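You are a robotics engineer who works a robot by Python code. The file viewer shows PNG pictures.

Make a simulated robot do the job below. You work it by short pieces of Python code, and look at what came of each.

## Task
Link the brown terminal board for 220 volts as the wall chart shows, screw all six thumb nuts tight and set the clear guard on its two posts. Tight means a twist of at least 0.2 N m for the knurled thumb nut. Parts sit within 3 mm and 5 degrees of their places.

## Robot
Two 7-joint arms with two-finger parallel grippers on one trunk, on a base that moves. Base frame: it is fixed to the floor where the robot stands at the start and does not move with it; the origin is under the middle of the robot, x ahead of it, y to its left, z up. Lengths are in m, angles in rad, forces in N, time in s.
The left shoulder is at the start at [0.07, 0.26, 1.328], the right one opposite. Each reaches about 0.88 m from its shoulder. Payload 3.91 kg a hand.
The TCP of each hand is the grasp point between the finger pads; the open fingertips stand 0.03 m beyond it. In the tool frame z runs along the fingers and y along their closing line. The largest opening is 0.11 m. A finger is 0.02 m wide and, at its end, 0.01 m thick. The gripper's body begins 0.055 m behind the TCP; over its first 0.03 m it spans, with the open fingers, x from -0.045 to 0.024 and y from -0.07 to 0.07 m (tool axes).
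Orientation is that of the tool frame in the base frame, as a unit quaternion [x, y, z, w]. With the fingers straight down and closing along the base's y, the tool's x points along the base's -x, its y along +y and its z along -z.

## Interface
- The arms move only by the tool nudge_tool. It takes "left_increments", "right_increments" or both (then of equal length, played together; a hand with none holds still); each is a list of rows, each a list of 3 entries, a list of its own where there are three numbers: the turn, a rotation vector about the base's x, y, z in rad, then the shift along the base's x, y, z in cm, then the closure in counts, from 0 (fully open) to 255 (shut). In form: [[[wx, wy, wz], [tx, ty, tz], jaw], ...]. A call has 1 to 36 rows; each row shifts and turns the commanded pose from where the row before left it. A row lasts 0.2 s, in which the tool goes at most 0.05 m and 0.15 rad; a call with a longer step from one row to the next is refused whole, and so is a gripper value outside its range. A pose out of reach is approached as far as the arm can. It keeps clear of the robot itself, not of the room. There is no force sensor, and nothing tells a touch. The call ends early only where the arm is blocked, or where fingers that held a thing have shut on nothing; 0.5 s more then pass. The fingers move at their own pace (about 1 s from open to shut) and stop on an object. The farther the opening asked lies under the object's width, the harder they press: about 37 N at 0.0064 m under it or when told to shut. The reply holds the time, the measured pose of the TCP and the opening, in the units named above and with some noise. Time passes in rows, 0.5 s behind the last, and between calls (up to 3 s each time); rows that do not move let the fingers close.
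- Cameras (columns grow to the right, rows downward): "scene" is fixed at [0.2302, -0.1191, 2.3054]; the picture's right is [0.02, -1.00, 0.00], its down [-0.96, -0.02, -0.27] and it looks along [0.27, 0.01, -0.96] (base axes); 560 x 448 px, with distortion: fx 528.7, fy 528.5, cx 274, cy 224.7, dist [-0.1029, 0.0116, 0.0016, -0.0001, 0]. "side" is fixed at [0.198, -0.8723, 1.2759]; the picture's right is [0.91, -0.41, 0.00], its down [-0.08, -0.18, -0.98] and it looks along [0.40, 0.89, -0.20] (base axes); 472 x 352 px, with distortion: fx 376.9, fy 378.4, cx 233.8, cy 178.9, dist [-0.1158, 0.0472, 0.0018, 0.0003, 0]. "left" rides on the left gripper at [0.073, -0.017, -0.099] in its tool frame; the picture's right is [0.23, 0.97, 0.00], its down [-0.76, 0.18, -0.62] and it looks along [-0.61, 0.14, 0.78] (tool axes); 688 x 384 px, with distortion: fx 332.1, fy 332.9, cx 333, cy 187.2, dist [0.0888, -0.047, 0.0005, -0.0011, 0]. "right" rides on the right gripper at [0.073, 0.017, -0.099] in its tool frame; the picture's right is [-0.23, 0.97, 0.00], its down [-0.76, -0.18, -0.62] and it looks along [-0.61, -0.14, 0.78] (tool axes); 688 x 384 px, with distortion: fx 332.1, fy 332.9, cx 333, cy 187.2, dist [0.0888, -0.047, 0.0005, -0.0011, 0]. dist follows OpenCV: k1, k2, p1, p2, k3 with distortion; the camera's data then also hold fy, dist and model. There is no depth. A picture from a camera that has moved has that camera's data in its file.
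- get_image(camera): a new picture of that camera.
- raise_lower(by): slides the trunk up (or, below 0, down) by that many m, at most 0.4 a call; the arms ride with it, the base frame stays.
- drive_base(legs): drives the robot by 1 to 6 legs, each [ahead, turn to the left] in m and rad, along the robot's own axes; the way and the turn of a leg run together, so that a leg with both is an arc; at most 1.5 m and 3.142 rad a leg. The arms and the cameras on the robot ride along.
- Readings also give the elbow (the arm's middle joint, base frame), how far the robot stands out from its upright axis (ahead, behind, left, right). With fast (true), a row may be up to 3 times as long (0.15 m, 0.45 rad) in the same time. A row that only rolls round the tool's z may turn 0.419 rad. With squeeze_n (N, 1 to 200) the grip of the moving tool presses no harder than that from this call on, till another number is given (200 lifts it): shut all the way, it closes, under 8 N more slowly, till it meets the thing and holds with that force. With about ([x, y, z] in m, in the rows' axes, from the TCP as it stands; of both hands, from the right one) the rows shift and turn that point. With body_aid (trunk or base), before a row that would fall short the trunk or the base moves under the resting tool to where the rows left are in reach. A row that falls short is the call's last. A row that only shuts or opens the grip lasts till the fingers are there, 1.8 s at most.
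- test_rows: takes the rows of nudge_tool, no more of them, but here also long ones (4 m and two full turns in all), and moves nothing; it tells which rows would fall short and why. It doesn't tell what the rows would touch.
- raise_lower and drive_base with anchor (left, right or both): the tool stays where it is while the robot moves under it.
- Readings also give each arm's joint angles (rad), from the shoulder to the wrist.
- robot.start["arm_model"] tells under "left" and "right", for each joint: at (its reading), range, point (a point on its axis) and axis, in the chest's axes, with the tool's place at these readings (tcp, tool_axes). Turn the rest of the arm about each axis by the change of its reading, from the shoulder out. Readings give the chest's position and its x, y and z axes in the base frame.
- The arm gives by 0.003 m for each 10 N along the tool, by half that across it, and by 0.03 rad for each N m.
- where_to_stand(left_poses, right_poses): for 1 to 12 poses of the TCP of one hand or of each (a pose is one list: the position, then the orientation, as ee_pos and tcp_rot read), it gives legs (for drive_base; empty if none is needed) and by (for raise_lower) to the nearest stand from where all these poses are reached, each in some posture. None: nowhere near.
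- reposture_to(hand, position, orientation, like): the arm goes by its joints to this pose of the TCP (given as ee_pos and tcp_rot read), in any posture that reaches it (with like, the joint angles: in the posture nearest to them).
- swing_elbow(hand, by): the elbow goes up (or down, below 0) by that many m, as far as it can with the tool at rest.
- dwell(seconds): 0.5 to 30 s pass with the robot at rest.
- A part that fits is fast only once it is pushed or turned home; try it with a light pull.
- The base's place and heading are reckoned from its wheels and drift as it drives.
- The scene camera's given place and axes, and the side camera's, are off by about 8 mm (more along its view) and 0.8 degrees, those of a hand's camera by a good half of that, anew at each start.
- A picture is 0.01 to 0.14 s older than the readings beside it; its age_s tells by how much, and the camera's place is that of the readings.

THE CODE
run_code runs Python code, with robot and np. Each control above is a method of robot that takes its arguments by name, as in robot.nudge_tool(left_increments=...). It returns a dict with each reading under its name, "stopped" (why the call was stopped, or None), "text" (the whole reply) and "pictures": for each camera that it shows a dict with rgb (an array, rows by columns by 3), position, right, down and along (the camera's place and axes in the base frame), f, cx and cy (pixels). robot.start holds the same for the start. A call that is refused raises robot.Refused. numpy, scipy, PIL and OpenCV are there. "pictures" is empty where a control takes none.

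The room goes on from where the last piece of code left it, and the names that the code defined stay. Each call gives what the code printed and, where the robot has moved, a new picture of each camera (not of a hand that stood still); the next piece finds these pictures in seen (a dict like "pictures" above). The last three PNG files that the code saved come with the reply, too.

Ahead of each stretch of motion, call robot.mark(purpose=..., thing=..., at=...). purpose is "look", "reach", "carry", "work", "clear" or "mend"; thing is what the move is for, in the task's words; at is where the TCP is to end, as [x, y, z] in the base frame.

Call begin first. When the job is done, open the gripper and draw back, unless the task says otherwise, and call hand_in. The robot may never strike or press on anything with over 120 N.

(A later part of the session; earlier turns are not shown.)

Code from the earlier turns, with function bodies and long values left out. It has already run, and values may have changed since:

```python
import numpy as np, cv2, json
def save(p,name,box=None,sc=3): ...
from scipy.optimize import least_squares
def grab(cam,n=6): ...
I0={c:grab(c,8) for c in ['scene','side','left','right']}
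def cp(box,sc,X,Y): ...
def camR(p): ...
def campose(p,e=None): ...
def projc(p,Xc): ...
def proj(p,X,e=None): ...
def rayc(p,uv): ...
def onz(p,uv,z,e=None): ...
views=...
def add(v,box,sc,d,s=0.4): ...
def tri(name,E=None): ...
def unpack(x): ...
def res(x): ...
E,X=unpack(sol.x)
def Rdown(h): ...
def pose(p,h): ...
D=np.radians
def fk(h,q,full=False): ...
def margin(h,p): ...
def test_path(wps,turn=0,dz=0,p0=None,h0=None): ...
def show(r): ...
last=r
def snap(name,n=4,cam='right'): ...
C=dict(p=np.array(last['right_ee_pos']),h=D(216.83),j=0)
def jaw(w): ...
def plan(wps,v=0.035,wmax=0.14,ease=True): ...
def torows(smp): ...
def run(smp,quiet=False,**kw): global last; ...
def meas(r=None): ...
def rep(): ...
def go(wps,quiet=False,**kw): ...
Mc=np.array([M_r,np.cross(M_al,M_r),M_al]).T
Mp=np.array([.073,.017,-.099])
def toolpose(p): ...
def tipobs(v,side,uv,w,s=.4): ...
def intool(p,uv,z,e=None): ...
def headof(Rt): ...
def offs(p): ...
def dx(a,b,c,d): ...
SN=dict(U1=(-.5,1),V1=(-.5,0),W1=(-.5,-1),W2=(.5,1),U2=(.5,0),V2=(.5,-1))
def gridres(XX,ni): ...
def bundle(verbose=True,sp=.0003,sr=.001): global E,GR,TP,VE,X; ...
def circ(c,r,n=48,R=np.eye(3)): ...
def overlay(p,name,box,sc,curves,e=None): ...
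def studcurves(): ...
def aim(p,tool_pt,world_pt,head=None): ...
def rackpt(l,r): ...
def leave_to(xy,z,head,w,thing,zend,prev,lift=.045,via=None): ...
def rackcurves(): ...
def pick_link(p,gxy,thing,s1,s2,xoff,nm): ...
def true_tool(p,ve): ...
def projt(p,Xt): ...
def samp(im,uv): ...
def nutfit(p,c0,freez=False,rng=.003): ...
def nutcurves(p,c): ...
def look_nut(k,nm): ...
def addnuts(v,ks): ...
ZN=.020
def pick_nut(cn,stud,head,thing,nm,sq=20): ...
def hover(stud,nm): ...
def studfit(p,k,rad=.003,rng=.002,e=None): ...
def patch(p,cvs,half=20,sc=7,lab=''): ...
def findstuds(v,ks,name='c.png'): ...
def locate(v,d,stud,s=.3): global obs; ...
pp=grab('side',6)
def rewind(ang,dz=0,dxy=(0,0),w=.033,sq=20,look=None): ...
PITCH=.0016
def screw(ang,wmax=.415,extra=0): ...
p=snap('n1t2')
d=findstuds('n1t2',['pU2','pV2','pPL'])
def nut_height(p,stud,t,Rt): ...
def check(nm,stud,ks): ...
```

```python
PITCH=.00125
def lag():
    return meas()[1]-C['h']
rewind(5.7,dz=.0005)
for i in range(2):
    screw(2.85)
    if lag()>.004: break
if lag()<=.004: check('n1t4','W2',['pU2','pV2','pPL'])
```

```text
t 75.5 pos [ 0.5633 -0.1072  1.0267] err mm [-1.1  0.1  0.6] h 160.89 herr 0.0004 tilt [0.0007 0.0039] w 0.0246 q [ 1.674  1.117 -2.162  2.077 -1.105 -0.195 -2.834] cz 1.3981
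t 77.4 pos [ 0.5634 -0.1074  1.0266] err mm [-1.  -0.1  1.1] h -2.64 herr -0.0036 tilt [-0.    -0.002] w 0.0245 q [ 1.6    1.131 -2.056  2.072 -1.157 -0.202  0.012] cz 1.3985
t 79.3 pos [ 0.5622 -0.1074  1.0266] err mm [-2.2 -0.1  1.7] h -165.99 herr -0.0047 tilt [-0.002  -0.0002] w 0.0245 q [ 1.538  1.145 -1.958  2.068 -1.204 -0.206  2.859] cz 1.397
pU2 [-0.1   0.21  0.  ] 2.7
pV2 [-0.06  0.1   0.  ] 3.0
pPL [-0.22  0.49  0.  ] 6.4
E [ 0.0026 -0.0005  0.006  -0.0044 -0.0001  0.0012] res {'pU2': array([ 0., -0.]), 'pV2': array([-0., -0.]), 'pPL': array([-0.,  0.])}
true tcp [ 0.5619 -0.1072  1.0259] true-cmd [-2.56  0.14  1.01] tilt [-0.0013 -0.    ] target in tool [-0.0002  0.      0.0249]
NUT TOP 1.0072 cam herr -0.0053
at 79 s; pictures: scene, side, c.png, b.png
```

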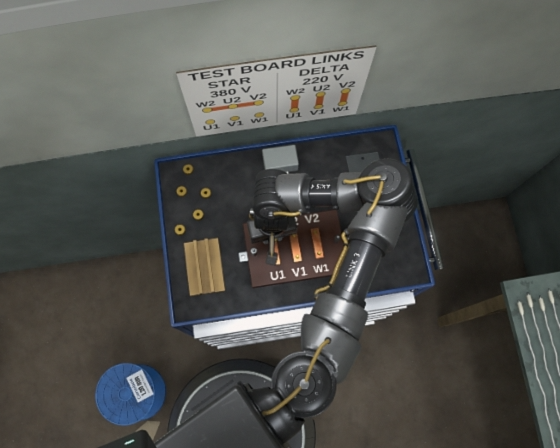

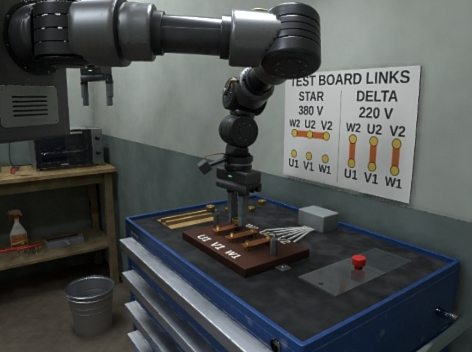

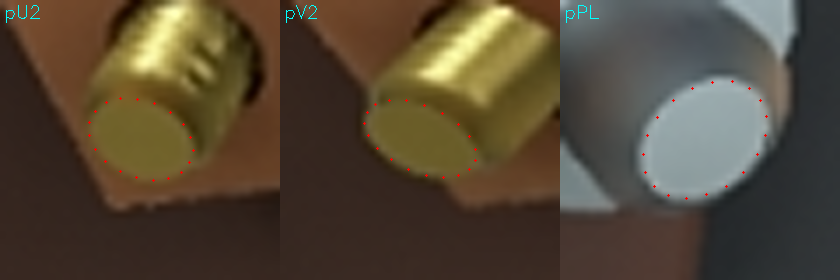

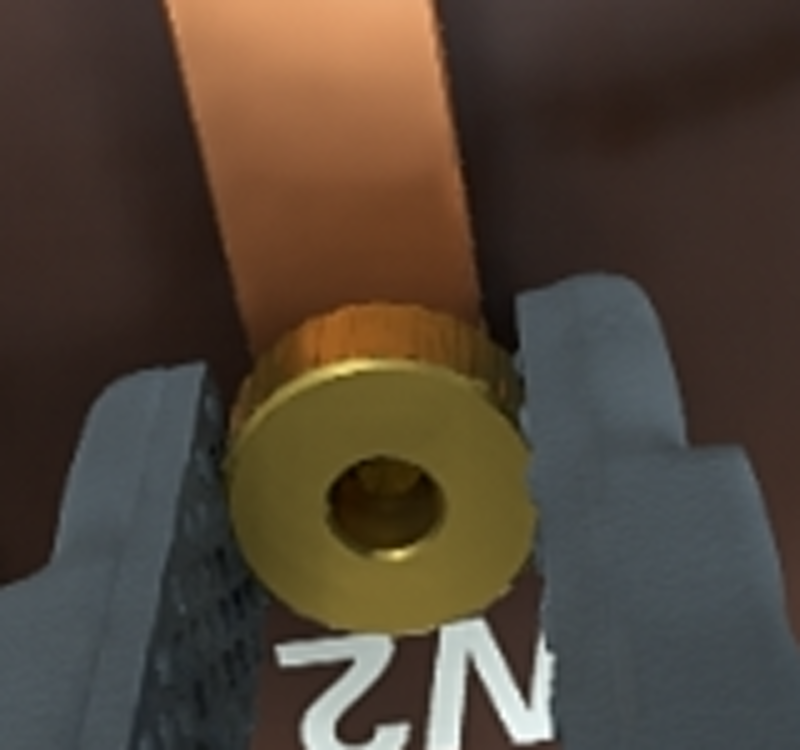

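```python
rewind(5.7,dz=.0003)
cum=22.7; ims=[]
for i in range(7):
    screw(.81); cum+=.81; p=snap('n1f%d'%i); print('   cum %.2f cam herr %.4f'%(cum,offs(p)[1])); ims.append(p['rgb'][90:190,275:385])
    if (lag()+offs(p)[1])/2>.005: break
save(np.hstack(ims),'a.png',None,3 if len(ims)<5 else 2)
```

```text
t 84.0 pos [ 0.5623 -0.1075  1.0266] err mm [-2.1 -0.2  1.4] h 160.89 herr 0.0004 tilt [0. 0.] w 0.0249 q [ 1.682  1.108 -2.18   2.072 -1.094 -0.19  -2.831] cz 1.3984
t 84.9 pos [ 0.5622 -0.1076  1.0264] err mm [-2.2 -0.3  1.3] h 114.50 herr 0.0007 tilt [-0.0011 -0.0017] w 0.0249 q [ 1.662  1.115 -2.145  2.072 -1.115 -0.192 -2.025] cz 1.3985
   cum 23.51 cam herr -0.0012
t 85.7 pos [ 0.562  -0.1075  1.0263] err mm [-2.4 -0.2  1.4] h 67.57 herr -0.0083 tilt [ 0.0011 -0.0017] w 0.0249 q [ 1.611  1.122 -2.084  2.068 -1.141 -0.206 -1.211] cz 1.4014
   cum 24.32 cam herr -0.0054
t 86.5 pos [ 0.562  -0.1074  1.0262] err mm [-2.4 -0.1  1.5] h 21.68 herr 0.0007 tilt [-0.0032 -0.0047] w 0.0249 q [ 1.595  1.127 -2.053  2.066 -1.159 -0.201 -0.414] cz 1.3987
   cum 25.13 cam herr 0.0015
t 87.3 pos [ 0.563  -0.1075  1.0244] err mm [-1.4 -0.2 -0.2] h -24.71 herr 0.0011 tilt [ 0.0015 -0.0024] w 0.025 q [ 1.585  1.133 -2.032  2.068 -1.173 -0.204  0.4  ] cz 1.398
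   cum 25.94 cam herr -0.0012
t 88.2 pos [ 0.5632 -0.1065  1.0249] err mm [-1.2  0.8  0.5] h -71.45 herr -0.0046 tilt [-0.0051 -0.0037] w 0.0248 q [ 1.559  1.136 -1.998  2.063 -1.183 -0.202  1.208] cz 1.4
   cum 26.75 cam herr -0.0056
t 89.1 pos [ 0.5625 -0.1062  1.0249] err mm [-1.9  1.1  0.6] h -117.58 herr 0.0002 tilt [0. 0.] w 0.025 q [ 1.536  1.141 -1.967  2.061 -1.194 -0.209  2.007] cz 1.3996
   cum 27.56 cam herr -0.0015
t 90.0 pos [ 0.5644 -0.1072  1.0241] err mm [-0.   0.1 -0. ] h -164.13 herr -0.0022 tilt [ 0.0003 -0.002 ] w 0.0248 q [ 1.517  1.145 -1.934  2.066 -1.216 -0.213  2.824] cz 1.3969
   cum 28.37 cam herr -0.0029
at 90 s; pictures: scene, side, a.png
```

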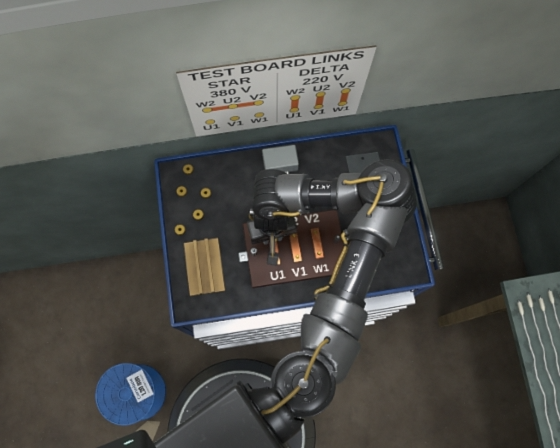

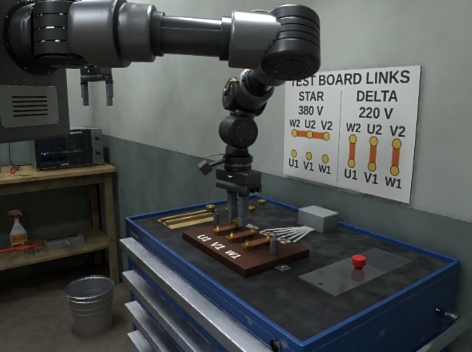

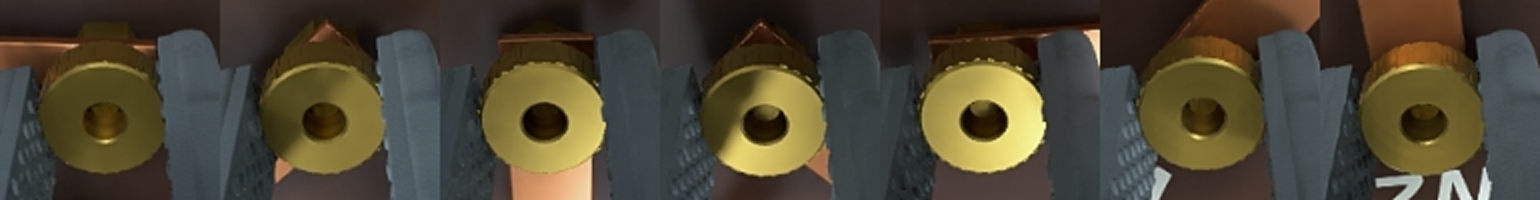

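```python
check('n1t5','W2',['pU2','pV2','pPL'])
ims=[views['n1f%d'%i][1]['rgb'][100:185,285:370] for i in range(7)]+[views['n1t4'][1]['rgb'][100:185,285:370]]
save(np.vstack([np.hstack(ims[:4]),np.hstack(ims[4:])]),'a.png',None,4.5)
for i in range(7): print(nutfit(views['n1f%d'%i][1],[0,0,.019]))
```

```text
pU2 [-0.24  1.04  0.  ] 2.3
pV2 [-0.39  0.99  0.  ] 3.0
pPL [-0.1   1.33  0.  ] 6.3
E [ 0.0026 -0.0006  0.006  -0.0045 -0.0001  0.001 ] res {'pU2': array([-0.,  0.]), 'pV2': array([0. , 0.1]), 'pPL': array([-0.1, -0.1])}
true tcp [ 0.562  -0.107   1.0248] true-cmd [-2.45  0.32  0.69] tilt [ 0.0008 -0.0024] target in tool [-0.      0.      0.0238]
NUT TOP 1.0064 cam herr -0.0019
(array([-0.0001,  0.0002,  0.019 ]), np.float64(3.9430323549864172))
(array([-0.0002,  0.    ,  0.019 ]), np.float64(6.196606674985685))
(array([-0.0003,  0.    ,  0.019 ]), np.float64(7.240187369061742))
(array([-0.0008, -0.0001,  0.019 ]), np.float64(8.284309759871563))
(array([0.0001, 0.    , 0.019 ]), np.float64(9.574700590687371))
(array([0.0009, 0.    , 0.019 ]), np.float64(5.685712109822207))
(array([-0.0004, -0.0002,  0.019 ]), np.float64(5.354191014354923))
at 90 s; pictures: c.png, b.png, a.png
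```

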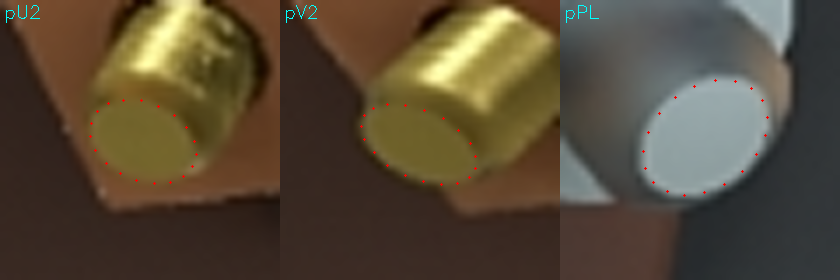

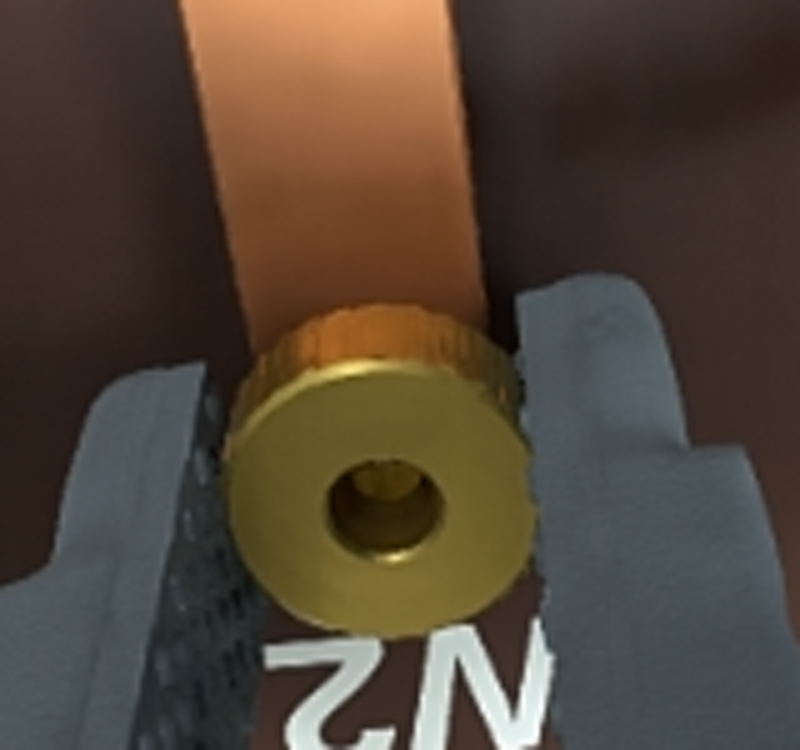

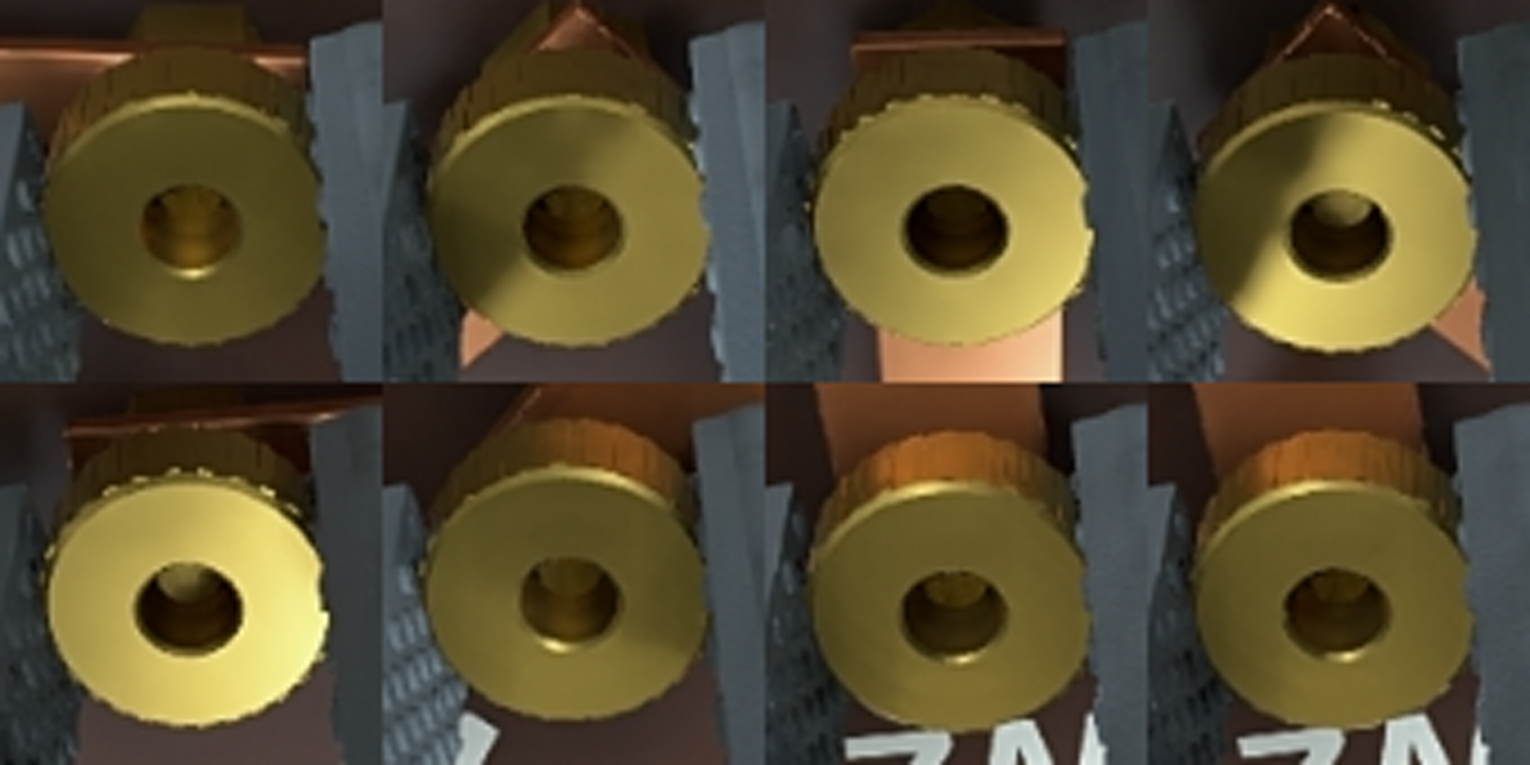

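```python
for v in ['n1t1','n1t2','n1t3','n1t4','n1t5']:
    t,Rt=true_tool(views[v][1],VE[v]); print(v,headof(Rt)-views[v][1]['cmd'][1])
rewind(.83,dz=.0008,sq=200)
p=snap('n1x0'); print('   cam herr %.4f'%offs(p)[1]); ims=[p['rgb'][100:185,285:370]]
for i in range(3):
    go([(C['p'],C['h']-.2,None)],wmax=.1); p=snap('n1x%d'%(i+1)); print('   cam herr %.4f'%offs(p)[1],nutfit(p,[0,0,.019])[0]); ims.append(p['rgb'][100:185,285:370])
    if (lag()+offs(p)[1])/2>.008: break
save(np.hstack(ims),'a.png',None,4.5)
```

```text
n1t1 -0.003946092108447985
n1t2 -0.0054099489717671645
n1t3 -0.006649646006156473
n1t4 -0.005388789561060037
n1t5 -0.001928673502751277
t 91.9 pos [ 0.5644 -0.1069  1.0246] err mm [-0.   0.4 -0.3] h -116.40 herr 0.0008 tilt [0. 0.] w 0.0248 q [ 1.538  1.143 -1.965  2.066 -1.201 -0.208  1.99 ] cz 1.3974
   cam herr 0.0013
t 92.8 pos [ 0.5644 -0.1071  1.0245] err mm [-0.   0.2 -0.4] h -127.79 herr 0.0020 tilt [ 0.0027 -0.0009] w 0.0248 q [ 1.562  1.14  -1.995  2.072 -1.189 -0.208  2.197] cz 1.3956
   cam herr 0.0013 [-0.0001 -0.0001  0.019 ]
t 93.5 pos [ 0.5646 -0.107   1.0245] err mm [ 0.2  0.3 -0.4] h -138.67 herr 0.0121 tilt [-0.0019 -0.0007] w 0.0244 q [ 1.55   1.141 -1.977  2.068 -1.197 -0.206  2.382] cz 1.3956
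   cam herr 0.0118 [ 0.0001 -0.0001  0.019 ]
at 94 s; pictures: scene, right, side, a.png
```

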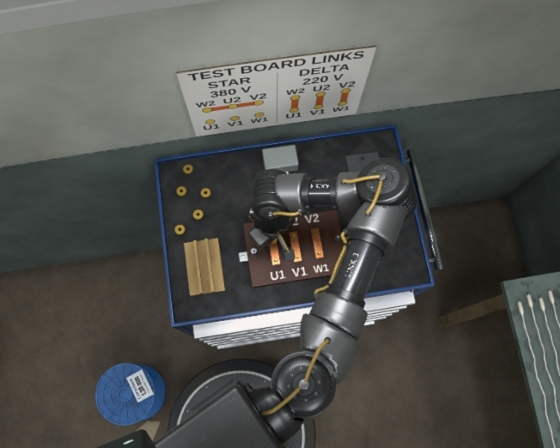

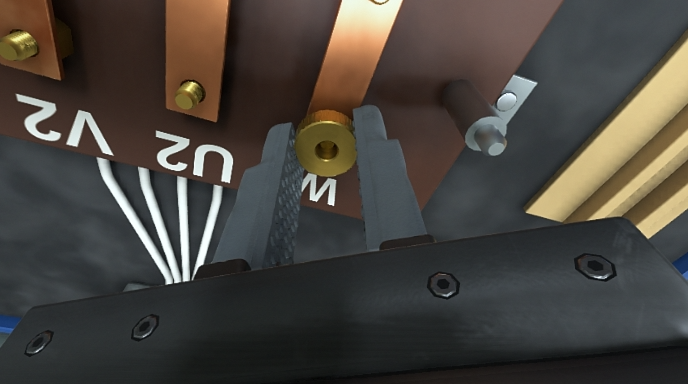

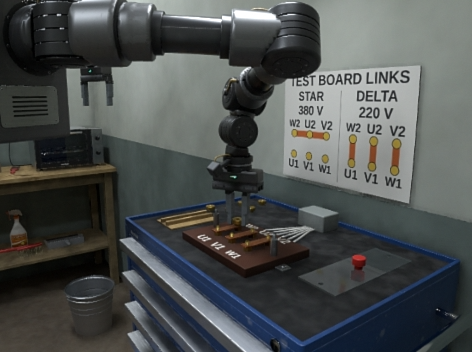

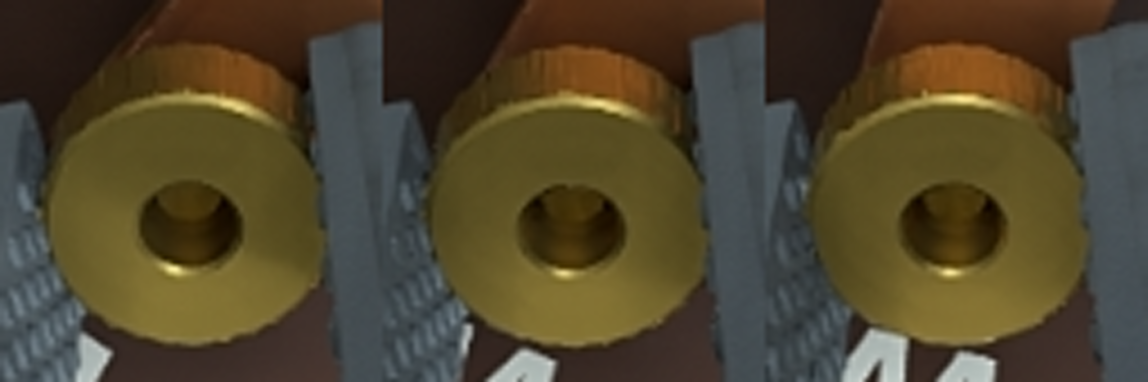

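```python
oB=np.array([-.0023,.0003,.0015]); oN=np.array([-.0016,.0005,.0015])
ZSEAT=1.0064
def pnp(p,d,sp=.0006,sr=.0015,s=.3):
    P=np.array([X[k] if k in X else np.r_[X['p'+k[1:]][:2],ZSEAT] for k in d]); uv=np.array(list(d.values()))
    f=lambda ve:np.r_[((proj(p,P,E['right']+ve)-uv)/s).ravel(),ve/np.array([sp]*3+[sr]*3),(true_tool(p,ve)[0]-p['tcp']+[.0008,0,0])/.0008]
    so=least_squares(f,np.zeros(6),x_scale=.001,loss='soft_l1',f_scale=2); t,Rt=true_tool(p,so.x)
    print('pnp res',{k:tuple(np.round(r,1).tolist()) for k,r in zip(d,proj(p,P,E['right']+so.x)-uv)},'true-cmd',np.round((t-p['cmd'][0])*1e3,2)); return t,Rt
def visible(p,P,held,m=8):
    u,v=proj(p,P,E['right']); t,Rt=toolpose(p); q=(P-t)@Rt
    if ((q-Mp)@Mc)[2]<.03 or not(m<u<688-m and m<v<305-(u-30)*.149-m): return False
    w=p['w']; dl=(w-.025)*1150
    polys=[np.array([[265,126],[292,121],[304,170],[296,270],[210,270],[243,168]])-[dl,0],np.array([[353,107],[380,103],[402,138],[432,245],[367,255]])+[dl,0]]
    if held: polys.append(np.array([[292,118],[355,104],[362,178],[300,180]]))
    return all(cv2.pointPolygonTest(pl.astype(np.float32),(float(u),float(v)),True)<-m for pl in polys)
free_nuts=['N1','N2','N3','N4','N5']; done=['W2']
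def landmarks(nm,held,skip=None,pic='a.png'):
    p=views[nm][1]; t,Rt=toolpose(p); d={}; cv=[]
    for k in free_nuts+['n'+s for s in done if s!=skip]:
        P=X[k] if k in X else np.r_[X['p'+k[1:]][:2],ZSEAT]
        if np.linalg.norm((P-t)[:2])<.16 and visible(p,P,held,9):
            c,s=nutfit(p,(P-t)@Rt)
            if s>3: d[k]=projt(p,c); cv+=nutcurves(p,c)
    for k in ['p'+s for s in SN if s not in done and s!=skip]+['pPL','pPR']:
        if np.linalg.norm((X[k]-t)[:2])<.14 and visible(p,X[k],held,9):
            rad=.0024 if k[1]=='P' else .003; c,s=studfit(p,k,rad,.0024)
            if s>1.5: d[k]=proj(p,c,E['right']); cv.append((circ(c,rad,20),(255,0,0)))
    if pic: overlay(p,pic,(0,0,688,310),2,cv)
    return pnp(p,d)
def smooth(pts,n):
    """n samples along a rounded polyline, eased at both ends"""
    P=np.array(pts,float)
    for _ in range(3):
        Q=[P[0]]
        for a,b in zip(P[:-1],P[1:]):
            L=np.linalg.norm(b-a); f=min(.25,.012/max(L,1e-9)); Q+=[a+(b-a)*f,b-(b-a)*f]
        P=np.array(Q+[P[-1]])
    L=np.r_[0,np.cumsum(np.linalg.norm(np.diff(P,axis=0),axis=1))]
    u=np.arange(1,n+1)/n; s=(.3*u+.7*(1-np.cos(np.pi*u))/2)*L[-1]
    return np.stack([np.interp(s,L,P[:,i]) for i in range(3)],1),L[-1]
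def to_nut(k,head,thing,prev,nm):
    c=C['p'].copy(); e=np.r_[X[k][:2],1.009]-oN; j=jaw(.034); h0=C['h']
    pts=[c,np.r_[c[:2],1.072],np.r_[e[:2],1.062],e]
    n=max(int(np.ceil(abs(head-h0)/.41))+3,int(np.ceil(smooth(pts,5)[1]*1.4/.042)))
    P,_=smooth(pts,n); H=np.interp(np.arange(1,n+1),[1,n-2],[h0,head])
    smp=[(c,h0,j)]+[(P[i],H[i],j) for i in range(n)]
    print(robot.test_rows(right_increments=torows(smp))['text'])
    robot.mark(purpose='clear',thing=prev,at=list(map(float,c))); run(smp[:1],True)
    robot.mark(purpose='reach',thing=thing,at=[float(X[k][0]),float(X[k][1]),.994]); run(smp[1:])
    return see_nut(k,nm)
def see_nut(k,nm):
    p=snap(nm); t,Rt=landmarks(nm,False); c0=(X[k]-t)@Rt; c=nutfit(p,c0)[0]; print('nut in tool',c0,c); return c
cn=to_nut('N5',D(160),'second thumb nut','first thumb nut','n2a')
```

```text
every row is in reach
Traceback (most recent call last):
  File "code41", line 53, in <module>
    cn=to_nut('N5',D(160),'second thumb nut','first thumb nut','n2a')
  File "code41", line 49, in to_nut
    robot.mark(purpose='reach',thing=thing,at=[float(X[k][0]),float(X[k][1]),.994]); run(smp[1:])
                                                                                     ~~~^^^^^^^^^
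  File "code10", line 27, in run
    r=robot.nudge_tool(right_increments=torows(part),**kw); last=r
Refused: row 2 steps farther than a row can; nothing moved
at 94 s; pictures: scene, right, side
```

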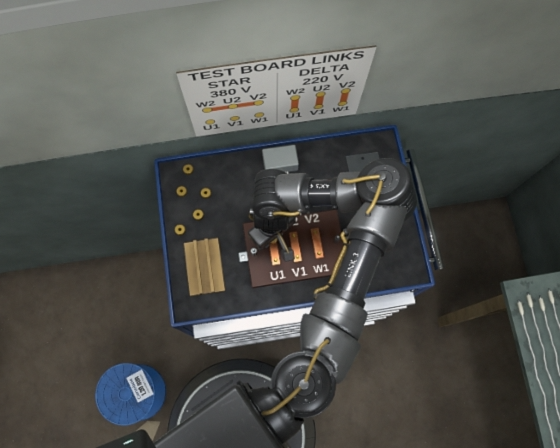

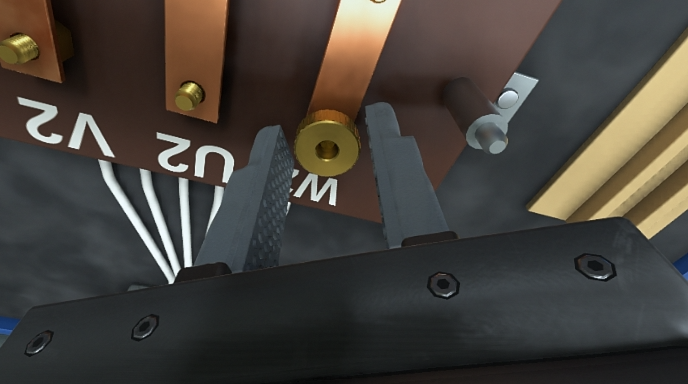

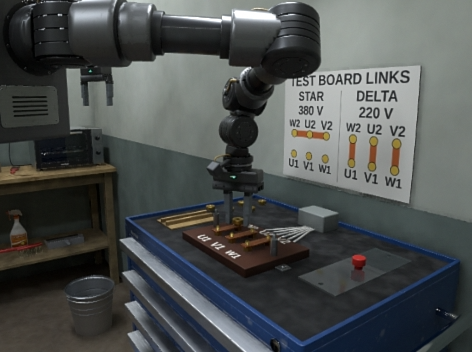

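```python
save(I0['scene'],'a.png',(165,35,390,150),5); save(I0['side'],'b.png',(270,50,435,215),5)
def tri2(l):
    A=np.zeros((3,3));b=np.zeros(3)
    for p,e,uv in l:
        c,R=campose(p,e); d=R@rayc(p,np.array(uv,float)); d/=np.linalg.norm(d); M=np.eye(3)-np.outer(d,d);A+=M;b+=M@c
    return np.linalg.solve(A,b)
nx=np.array([np.cos(D(10.2)),np.sin(D(10.2)),0]); ny=np.array([-nx[1],nx[0],0])
for a,b in [((176,71),(285,73.5)),((377,46),(420,65)),((359,118),(409,203.5)),((196,136),(283,174))]:
    P=tri2([(I0['scene'],E['scene'],a),(I0['side'],E['side'],b)]); print(P,'wall n',P@nx)
for k in free_nuts+['K']: print(k,X[k]@nx,X[k]@ny)
P=onz(I0['left'],cp((0,0),4,1150,712),.972,E['left']+VE['left0']); print('rim corner',P,P@nx,P@ny)
```

```text
[0.815  0.0948 1.3601] wall n 0.8189513354705823
[ 0.887  -0.3184  1.359 ] wall n 0.8165593744077135
[ 0.8741 -0.3275  1.062 ] wall n 0.8022497566150559
[0.8135 0.0944 1.058 ] wall n 0.8173337386185932
N1 0.7664400618521084 -0.010639493858026925
N2 0.7065449940669528 0.013333054081774619
N3 0.6916829953174389 -0.05006469556811824
N4 0.6349602025224911 -0.023116735427357666
N5 0.6015892550284767 0.028992120201505062
K 0.6213032568331678 -0.4848381643986194
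rim corner [0.7773 0.2106 0.972 ] 0.8023153940298569 0.0696615401679859
at 94 s; pictures: a.png, b.png
```

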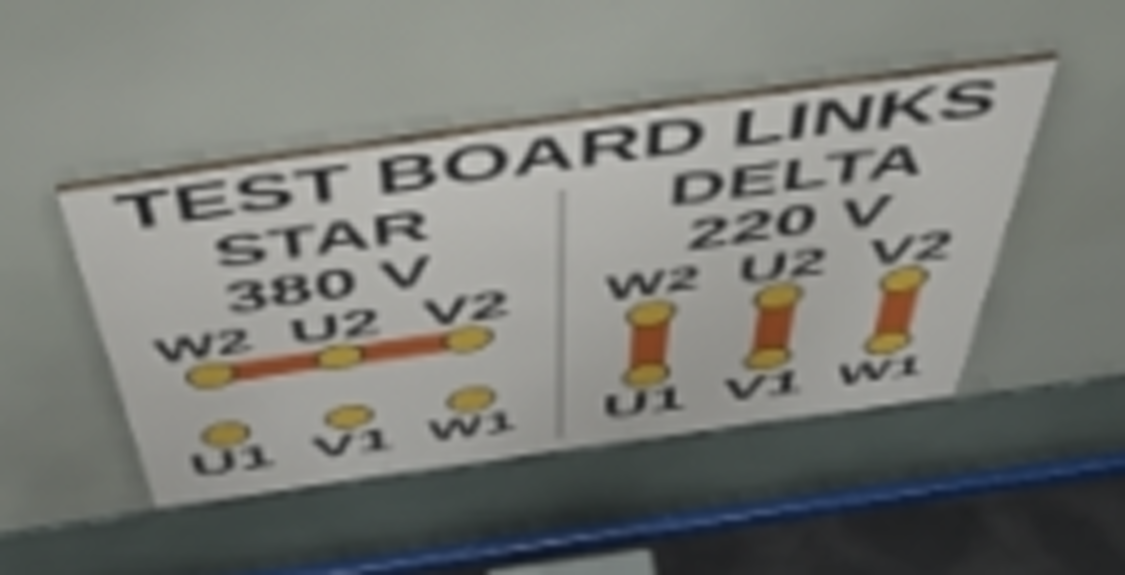

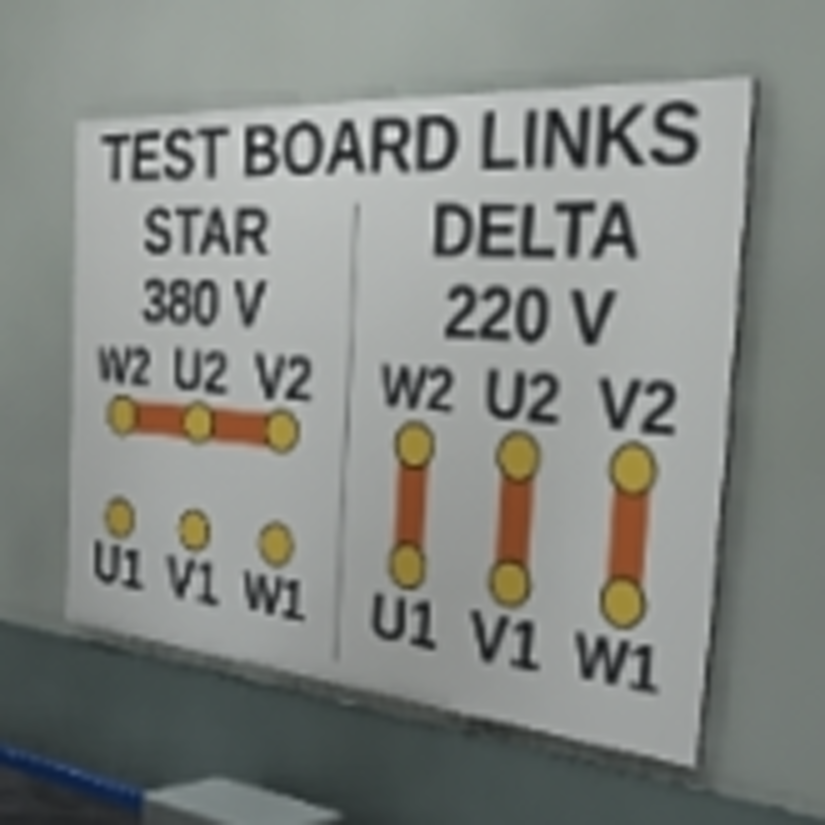

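```python
def travel(pts,head,j,skip0=0,skip1=1):
    h0=C['h']; n=max(int(np.ceil(abs(head-h0)/.148))+skip0+skip1,int(np.ceil(smooth(pts,5)[1]*1.4/.045)))
    P,_=smooth(pts,n); H=np.interp(np.arange(1,n+1),[skip0,n-skip1],[h0,head])
    return [(P[i],H[i],j) for i in range(n)]
def to_nut(k,head,thing,prev,nm,skip1=1):
    c=C['p'].copy(); e=np.r_[X[k][:2],1.009]-oN; j=jaw(.034)
    smp=travel([c,np.r_[c[:2],1.072],np.r_[e[:2],1.06],e],head,j,0,skip1)
    tx=robot.test_rows(right_increments=torows(smp[:36]))['text']; assert tx=='every row is in reach',tx
    if C['j']!=j:
        robot.mark(purpose='clear',thing=prev,at=list(map(float,c))); run([(c,C['h'],j)])
    robot.mark(purpose='reach',thing=thing,at=[float(X[k][0]),float(X[k][1]),.994]); run(smp)
    return see_nut(k,nm)
rep()
cn=to_nut('N5',D(15),'second thumb nut','first thumb nut','n2a')
```

```text
t 94.3 pos [ 0.5648 -0.107   1.0243] err mm [ 0.4  0.3 -0.6] h -139.40 herr -0.0006 tilt [-0.0019 -0.0007] w 0.0345 q [ 1.548  1.141 -1.977  2.068 -1.197 -0.206  2.391] cz 1.3956
t 98.7 pos [0.5873 0.1363 1.0074] err mm [-1.2  1.7 -0.1] h 15.17 herr 0.0030 tilt [-0.0042  0.0015] w 0.0345 q [ 1.592  0.457 -2.1    1.527 -1.051  0.044 -0.115] cz 1.3954
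pnp res {'N4': (0.2, 0.2), 'N5': (-0.2, -0.2)} true-cmd [-1.95  1.   -0.11]
nut in tool [0.0003 0.0006 0.0334] [0.0002 0.0007 0.0334]
at 99 s; pictures: scene, right, side, a.png
```

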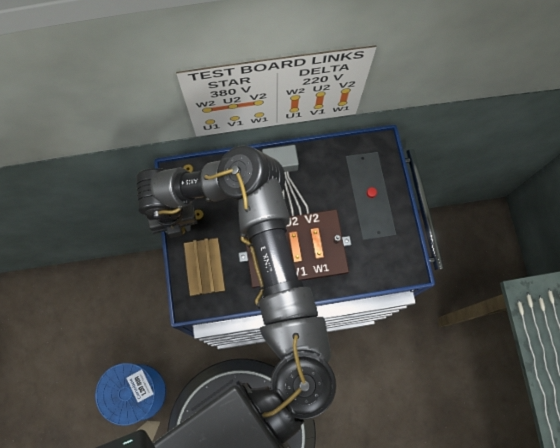

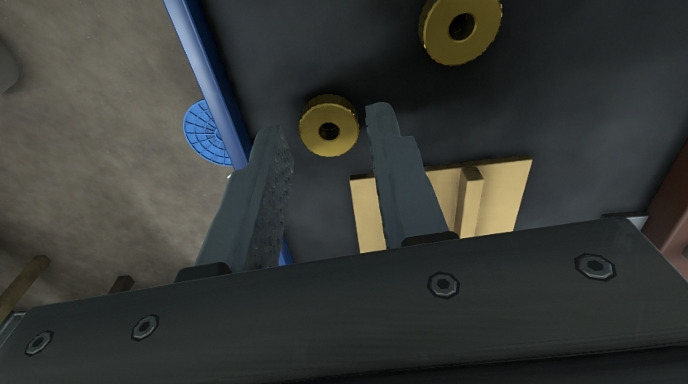

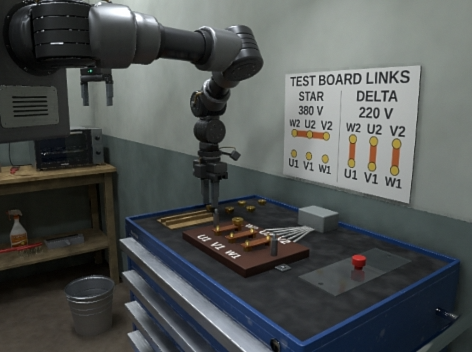

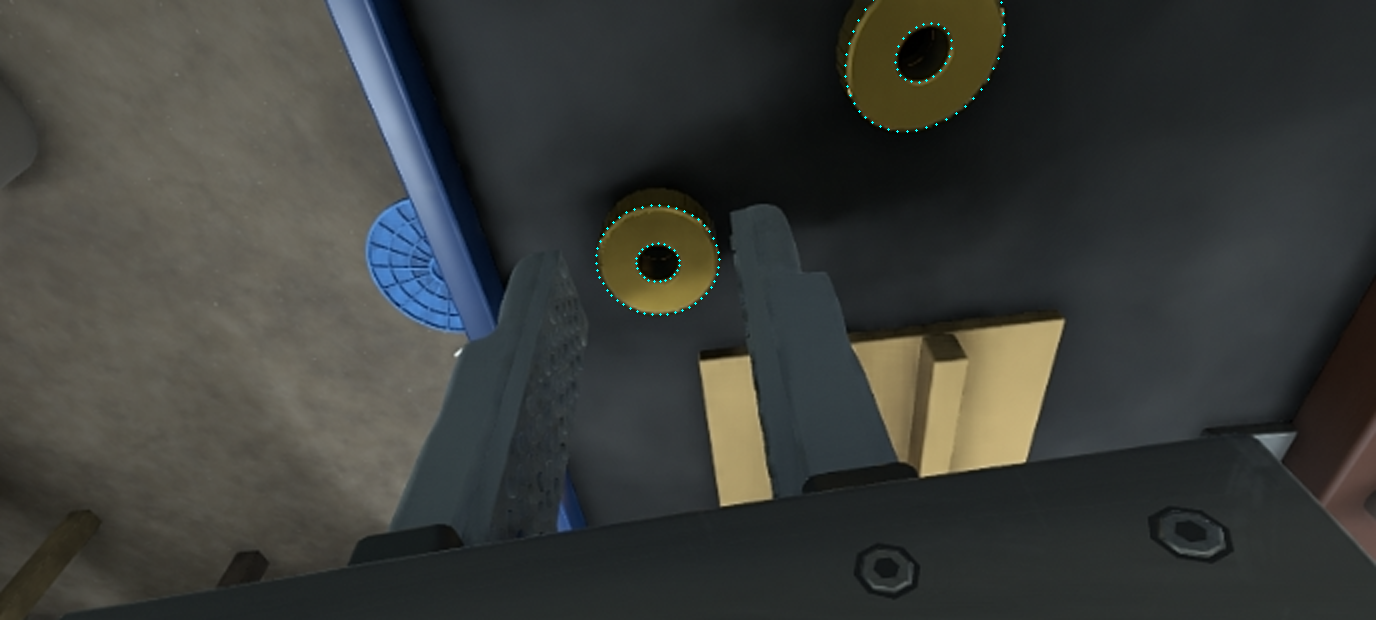

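```python
def pick_nut(k,cn,stud,head,thing,nm):
    g=C['p']+Rdown(C['h'])@(np.array(cn)-[0,0,ZN])
    robot.mark(purpose='reach',thing=thing,at=list(map(float,g)))
    go([(g,None,None,.008),(g,None,255)],squeeze_n=25)
    p=snap(nm+'g'); print('in hand',nutfit(p,[0,0,ZN]))
    assert 0.022<last['right_width']<0.028
    free_nuts.remove(k)
    tg=X['p'+stud]+[0,0,ZN+.014+.004]; e=tg-oB
    robot.mark(purpose='carry',thing=thing,at=[float(tg[0]),float(tg[1]),1.032])
    smp=travel([g,np.r_[g[:2],1.066],np.r_[e[:2],1.074],e],head,255,1,1)
    tx=robot.test_rows(right_increments=torows(smp))['text']; assert tx=='every row is in reach',tx
    run(smp)
    return hover(stud,nm+'h')
def hover(stud,nm):
    p=snap(nm); t,Rt=landmarks(nm,True,stud); c=nutfit(p,[0,0,ZN])[0]; st=(X['p'+stud]-t)@Rt
    print('stud in tool',st,'nut',c,'NUT TOP if on stud %.4f'%nut_height(p,stud,t,Rt),'cam lag %.4f'%(headof(Rt)-C['h'])); return st,c
st,c=pick_nut('N5',cn,'U1',D(166),'second thumb nut','n2')
```

```text
t 100.4 pos [0.5883 0.1336 0.9939] err mm [-0.6 -0.3 -0.2] h 15.06 herr 0.0011 tilt [-0.0022  0.0017] w 0.0245 q [ 1.566  0.452 -2.105  1.503 -1.033  0.031 -0.127] cz 1.3965
in hand (array([0.0001, 0.0001, 0.02  ]), np.float64(7.382243500274275))
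t 105.0 pos [ 0.5075 -0.1165  1.0359] err mm [-2.   0.7 -1.5] h 165.64 herr -0.0064 tilt [-0.0022 -0.0017] w 0.0247 q [ 1.682  1.143 -2.161  2.297 -1.164 -0.279 -2.737] cz 1.3942
pnp res {'pW1': (-0.1, 0.1), 'pU2': (-0.0, 0.0), 'pPL': (0.1, 0.0)} true-cmd [-2.25  0.46 -0.25]
stud in tool [ 0.     -0.0001  0.0363] nut [0.0002 0.0001 0.02  ] NUT TOP if on stud 1.0169 cam lag -0.0065
at 105 s; pictures: scene, right, side, a.png
```

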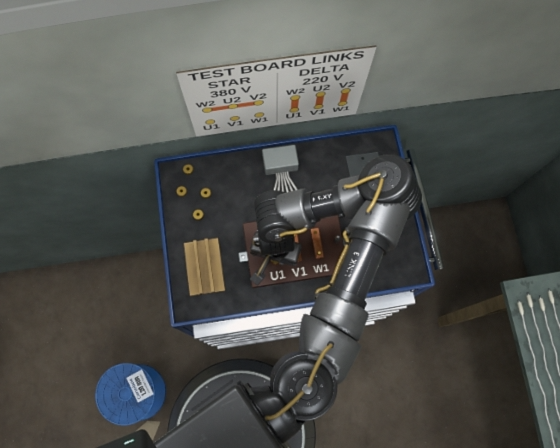

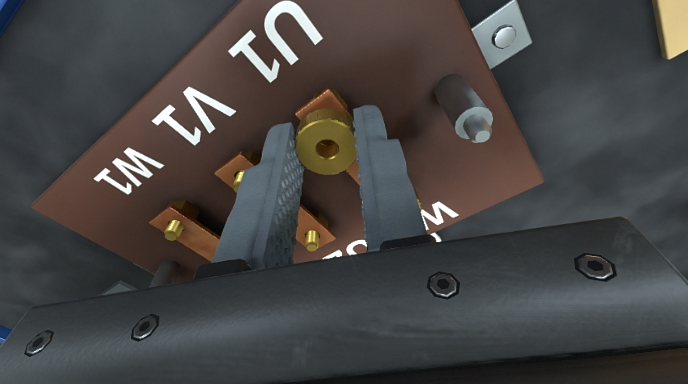

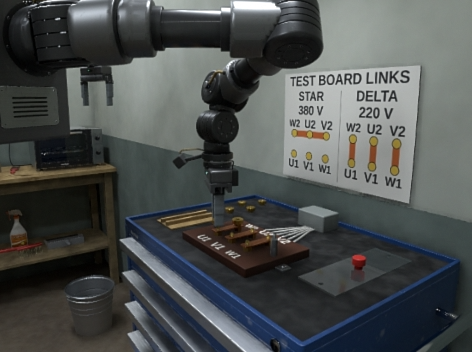

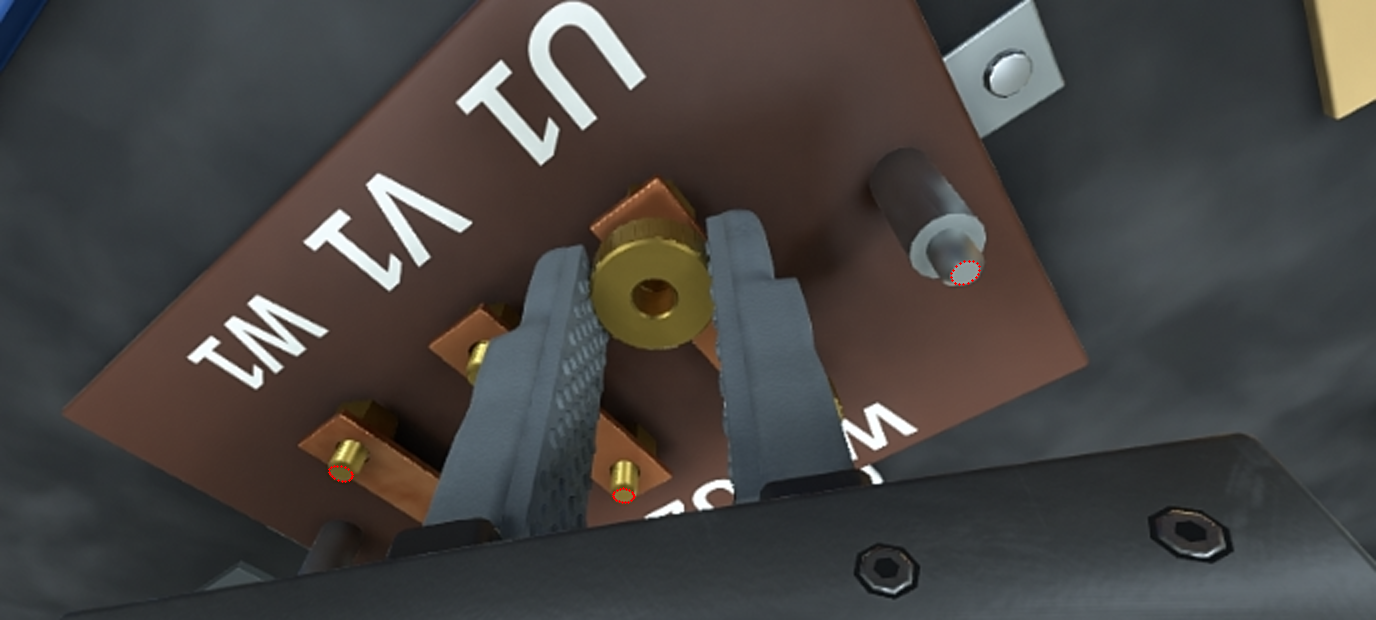

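```python
def start_nut(st,c,stud,thing,nm):
    global cum
    c0=C['p'].copy(); dxy=Rdown(C['h'])@np.array([st[0]-c[0],st[1]-c[1],0]); dz=st[2]-.0293
    go([(c0+dxy+[0,0,-min(.002,max(st[2]-.0355,.0005))],None,None),(c0+dxy+[0,0,-dz],None,None,.003)])
    p=snap(nm+'s'); t,Rt=landmarks(nm+'s',True,stud,None); z=nut_height(p,stud,t,Rt); print('set on: top %.4f'%z,(X['p'+stud]-t)@Rt)
    assert z<1.013
    robot.mark(purpose='work',thing=thing,at=[float(X['p'+stud][0]),float(X['p'+stud][1]),1.026])
    a=min(5.8,2.87-last['right_joint angles'][6]); screw(a); cum=a; print('cum',cum)
    return hover(stud,nm+'t1')
st,c=start_nut(st,c,'U1','second thumb nut','n2')
```

```text
t 105.9 pos [ 0.5079 -0.1165  1.0316] err mm [-1.7  0.9  1.1] h 165.64 herr -0.0064 tilt [-0.0022 -0.0017] w 0.0245 q [ 1.667  1.14  -2.162  2.286 -1.152 -0.29  -2.745] cz 1.3943
pnp res {'pW1': (-0.0, 0.1), 'pU2': (0.1, 0.0), 'pPL': (-0.0, -0.0)} true-cmd [-2.55  0.5   1.88]
set on: top 1.0117 [-0.0001  0.0001  0.0314]
t 109.2 pos [ 0.5079 -0.1173  1.0303] err mm [-1.7  0.1  0.9] h -155.99 herr -0.0047 tilt [0. 0.] w 0.0245 q [ 1.614  1.15  -2.103  2.279 -1.173 -0.297  2.859] cz 1.3986
cum 5.615
pnp res {'nW2': (-0.1, -0.4), 'pV1': (0.1, 0.0), 'pW1': (-0.0, -0.1), 'pV2': (-0.0, 0.2), 'pPL': (0.1, 0.2)} true-cmd [-2.61  0.35  1.79]
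stud in tool [-0.0002  0.      0.0302] nut [0.0002 0.     0.02  ] NUT TOP if on stud 1.0105 cam lag -0.0049
at 109 s; pictures: scene, right, side, a.png
```

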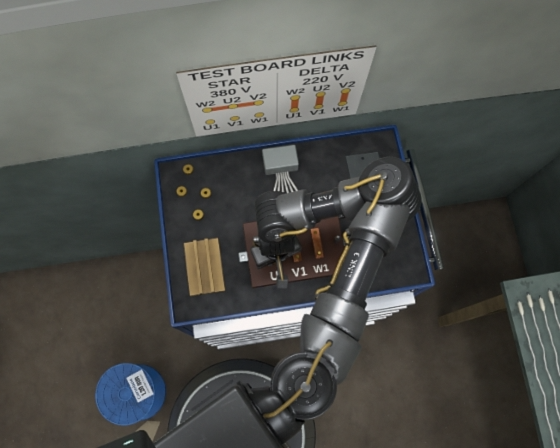

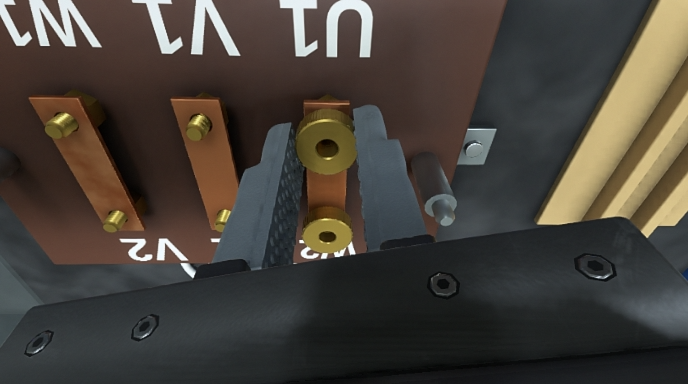

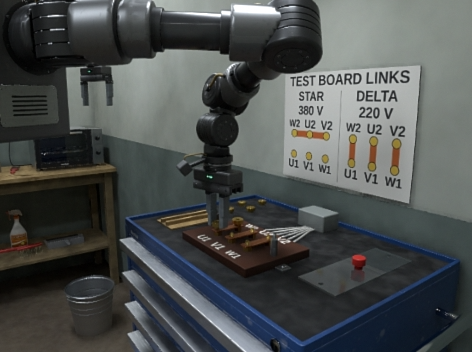

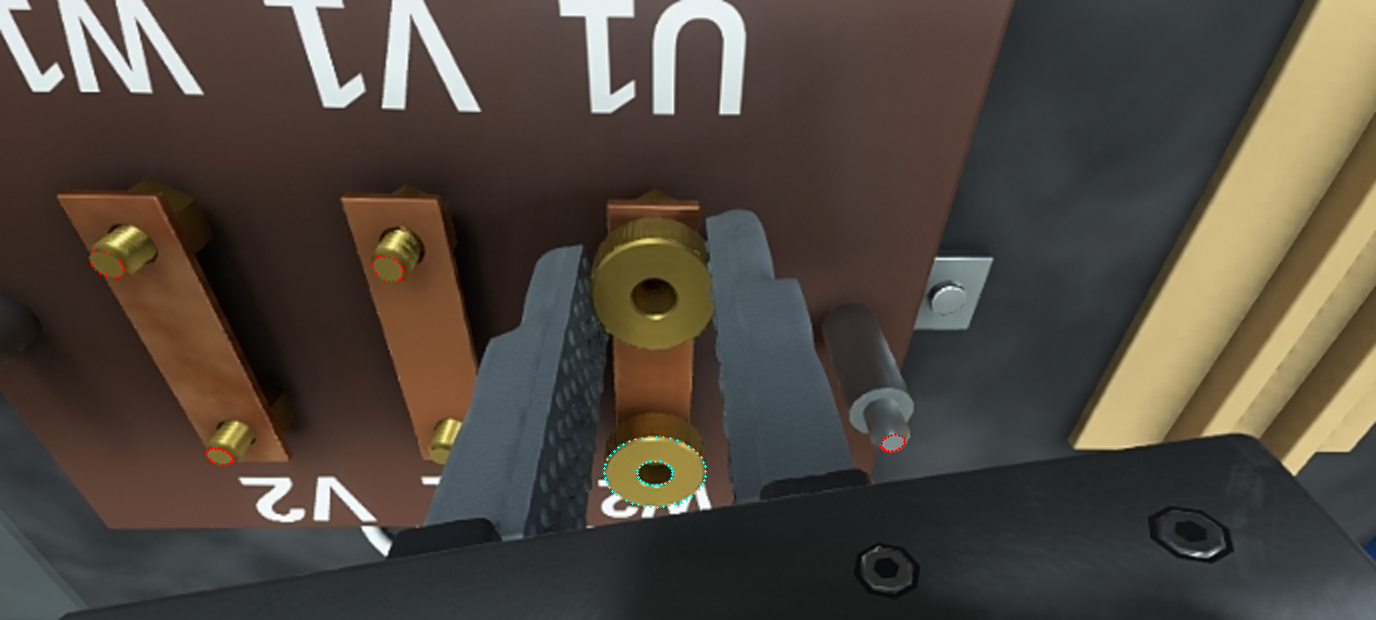

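```python
def strokes(n,stud,nm,dz=0,a=5.75):
    global cum
    for i in range(n):
        c=C['p'].copy(); h=C['h']; back=last['right_joint angles'][6]+2.88; back=min(back,5.8); e=c+[0,0,dz if i==0 else 0]
        go([(c,None,jaw(.033)),(e,h+back,None),(e,None,255),(e-[0,0,PITCH*a/2/np.pi],h+back-a,None)],wmax=.415,squeeze_n=25); cum+=a
        p=snap(nm); t,Rt=landmarks(nm,True,stud); z=nut_height(p,stud,t,Rt); print('cum %.2f top %.4f expected %.4f lag %.4f grip depth %.4f'%(cum,z,1.0117-cum*PITCH/2/np.pi,headof(Rt)-C['h'],t[2]-z))
        if z>1.0117-cum*PITCH/2/np.pi+.0009: print('not following'); break
    return z
z=strokes(3,'U1','n2t',.0005)
```

```text
t 117.0 pos [ 0.5071 -0.1164  1.0281] err mm [-2.5  1.  -0.6] h -156.35 herr -0.0000 tilt [-0.0028  0.0035] w 0.0245 q [ 1.604  1.154 -2.096  2.276 -1.169 -0.302  2.857] cz 1.3977
pnp res {'nW2': (-0.2, -0.4), 'pV1': (-0.2, -0.1), 'pW1': (0.1, 0.1), 'pV2': (-0.0, 0.0), 'pPL': (0.2, 0.3)} true-cmd [-2.42  0.47 -0.23]
cum 11.37 top 1.0093 expected 1.0094 lag 0.0004 grip depth 0.0192
t 124.7 pos [ 0.5079 -0.1155  1.0265] err mm [-1.7  1.9 -1.1] h -157.40 herr -0.0054 tilt [0.0016 0.0024] w 0.0245 q [ 1.604  1.15  -2.101  2.271 -1.164 -0.305  2.871] cz 1.3957
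pnp res {'nW2': (-0.3, -0.4), 'pV1': (-0.0, 0.0), 'pW1': (-0.0, 0.1), 'pV2': (0.1, 0.2), 'pPL': (0.1, 0.1)} true-cmd [-1.91  0.67 -0.97]
cum 17.12 top 1.0081 expected 1.0083 lag -0.0029 grip depth 0.0185
t 132.3 pos [ 0.5081 -0.1163  1.0247] err mm [-1.5  1.1 -1.7] h -157.04 herr -0.0002 tilt [-0.0039 -0.0008] w 0.0245 q [ 1.613  1.143 -2.126  2.265 -1.148 -0.304  2.862] cz 1.3983
pnp res {'nW2': (-0.0, -0.4), 'pV1': (-0.0, 0.0), 'pW1': (-0.2, 0.1), 'pV2': (0.1, 0.2), 'pPL': (0.1, 0.1)} true-cmd [-2.34  0.56 -0.73]
cum 22.87 top 1.0068 expected 1.0072 lag 0.0018 grip depth 0.0189
at 132 s; pictures: scene, right, side, a.png
```

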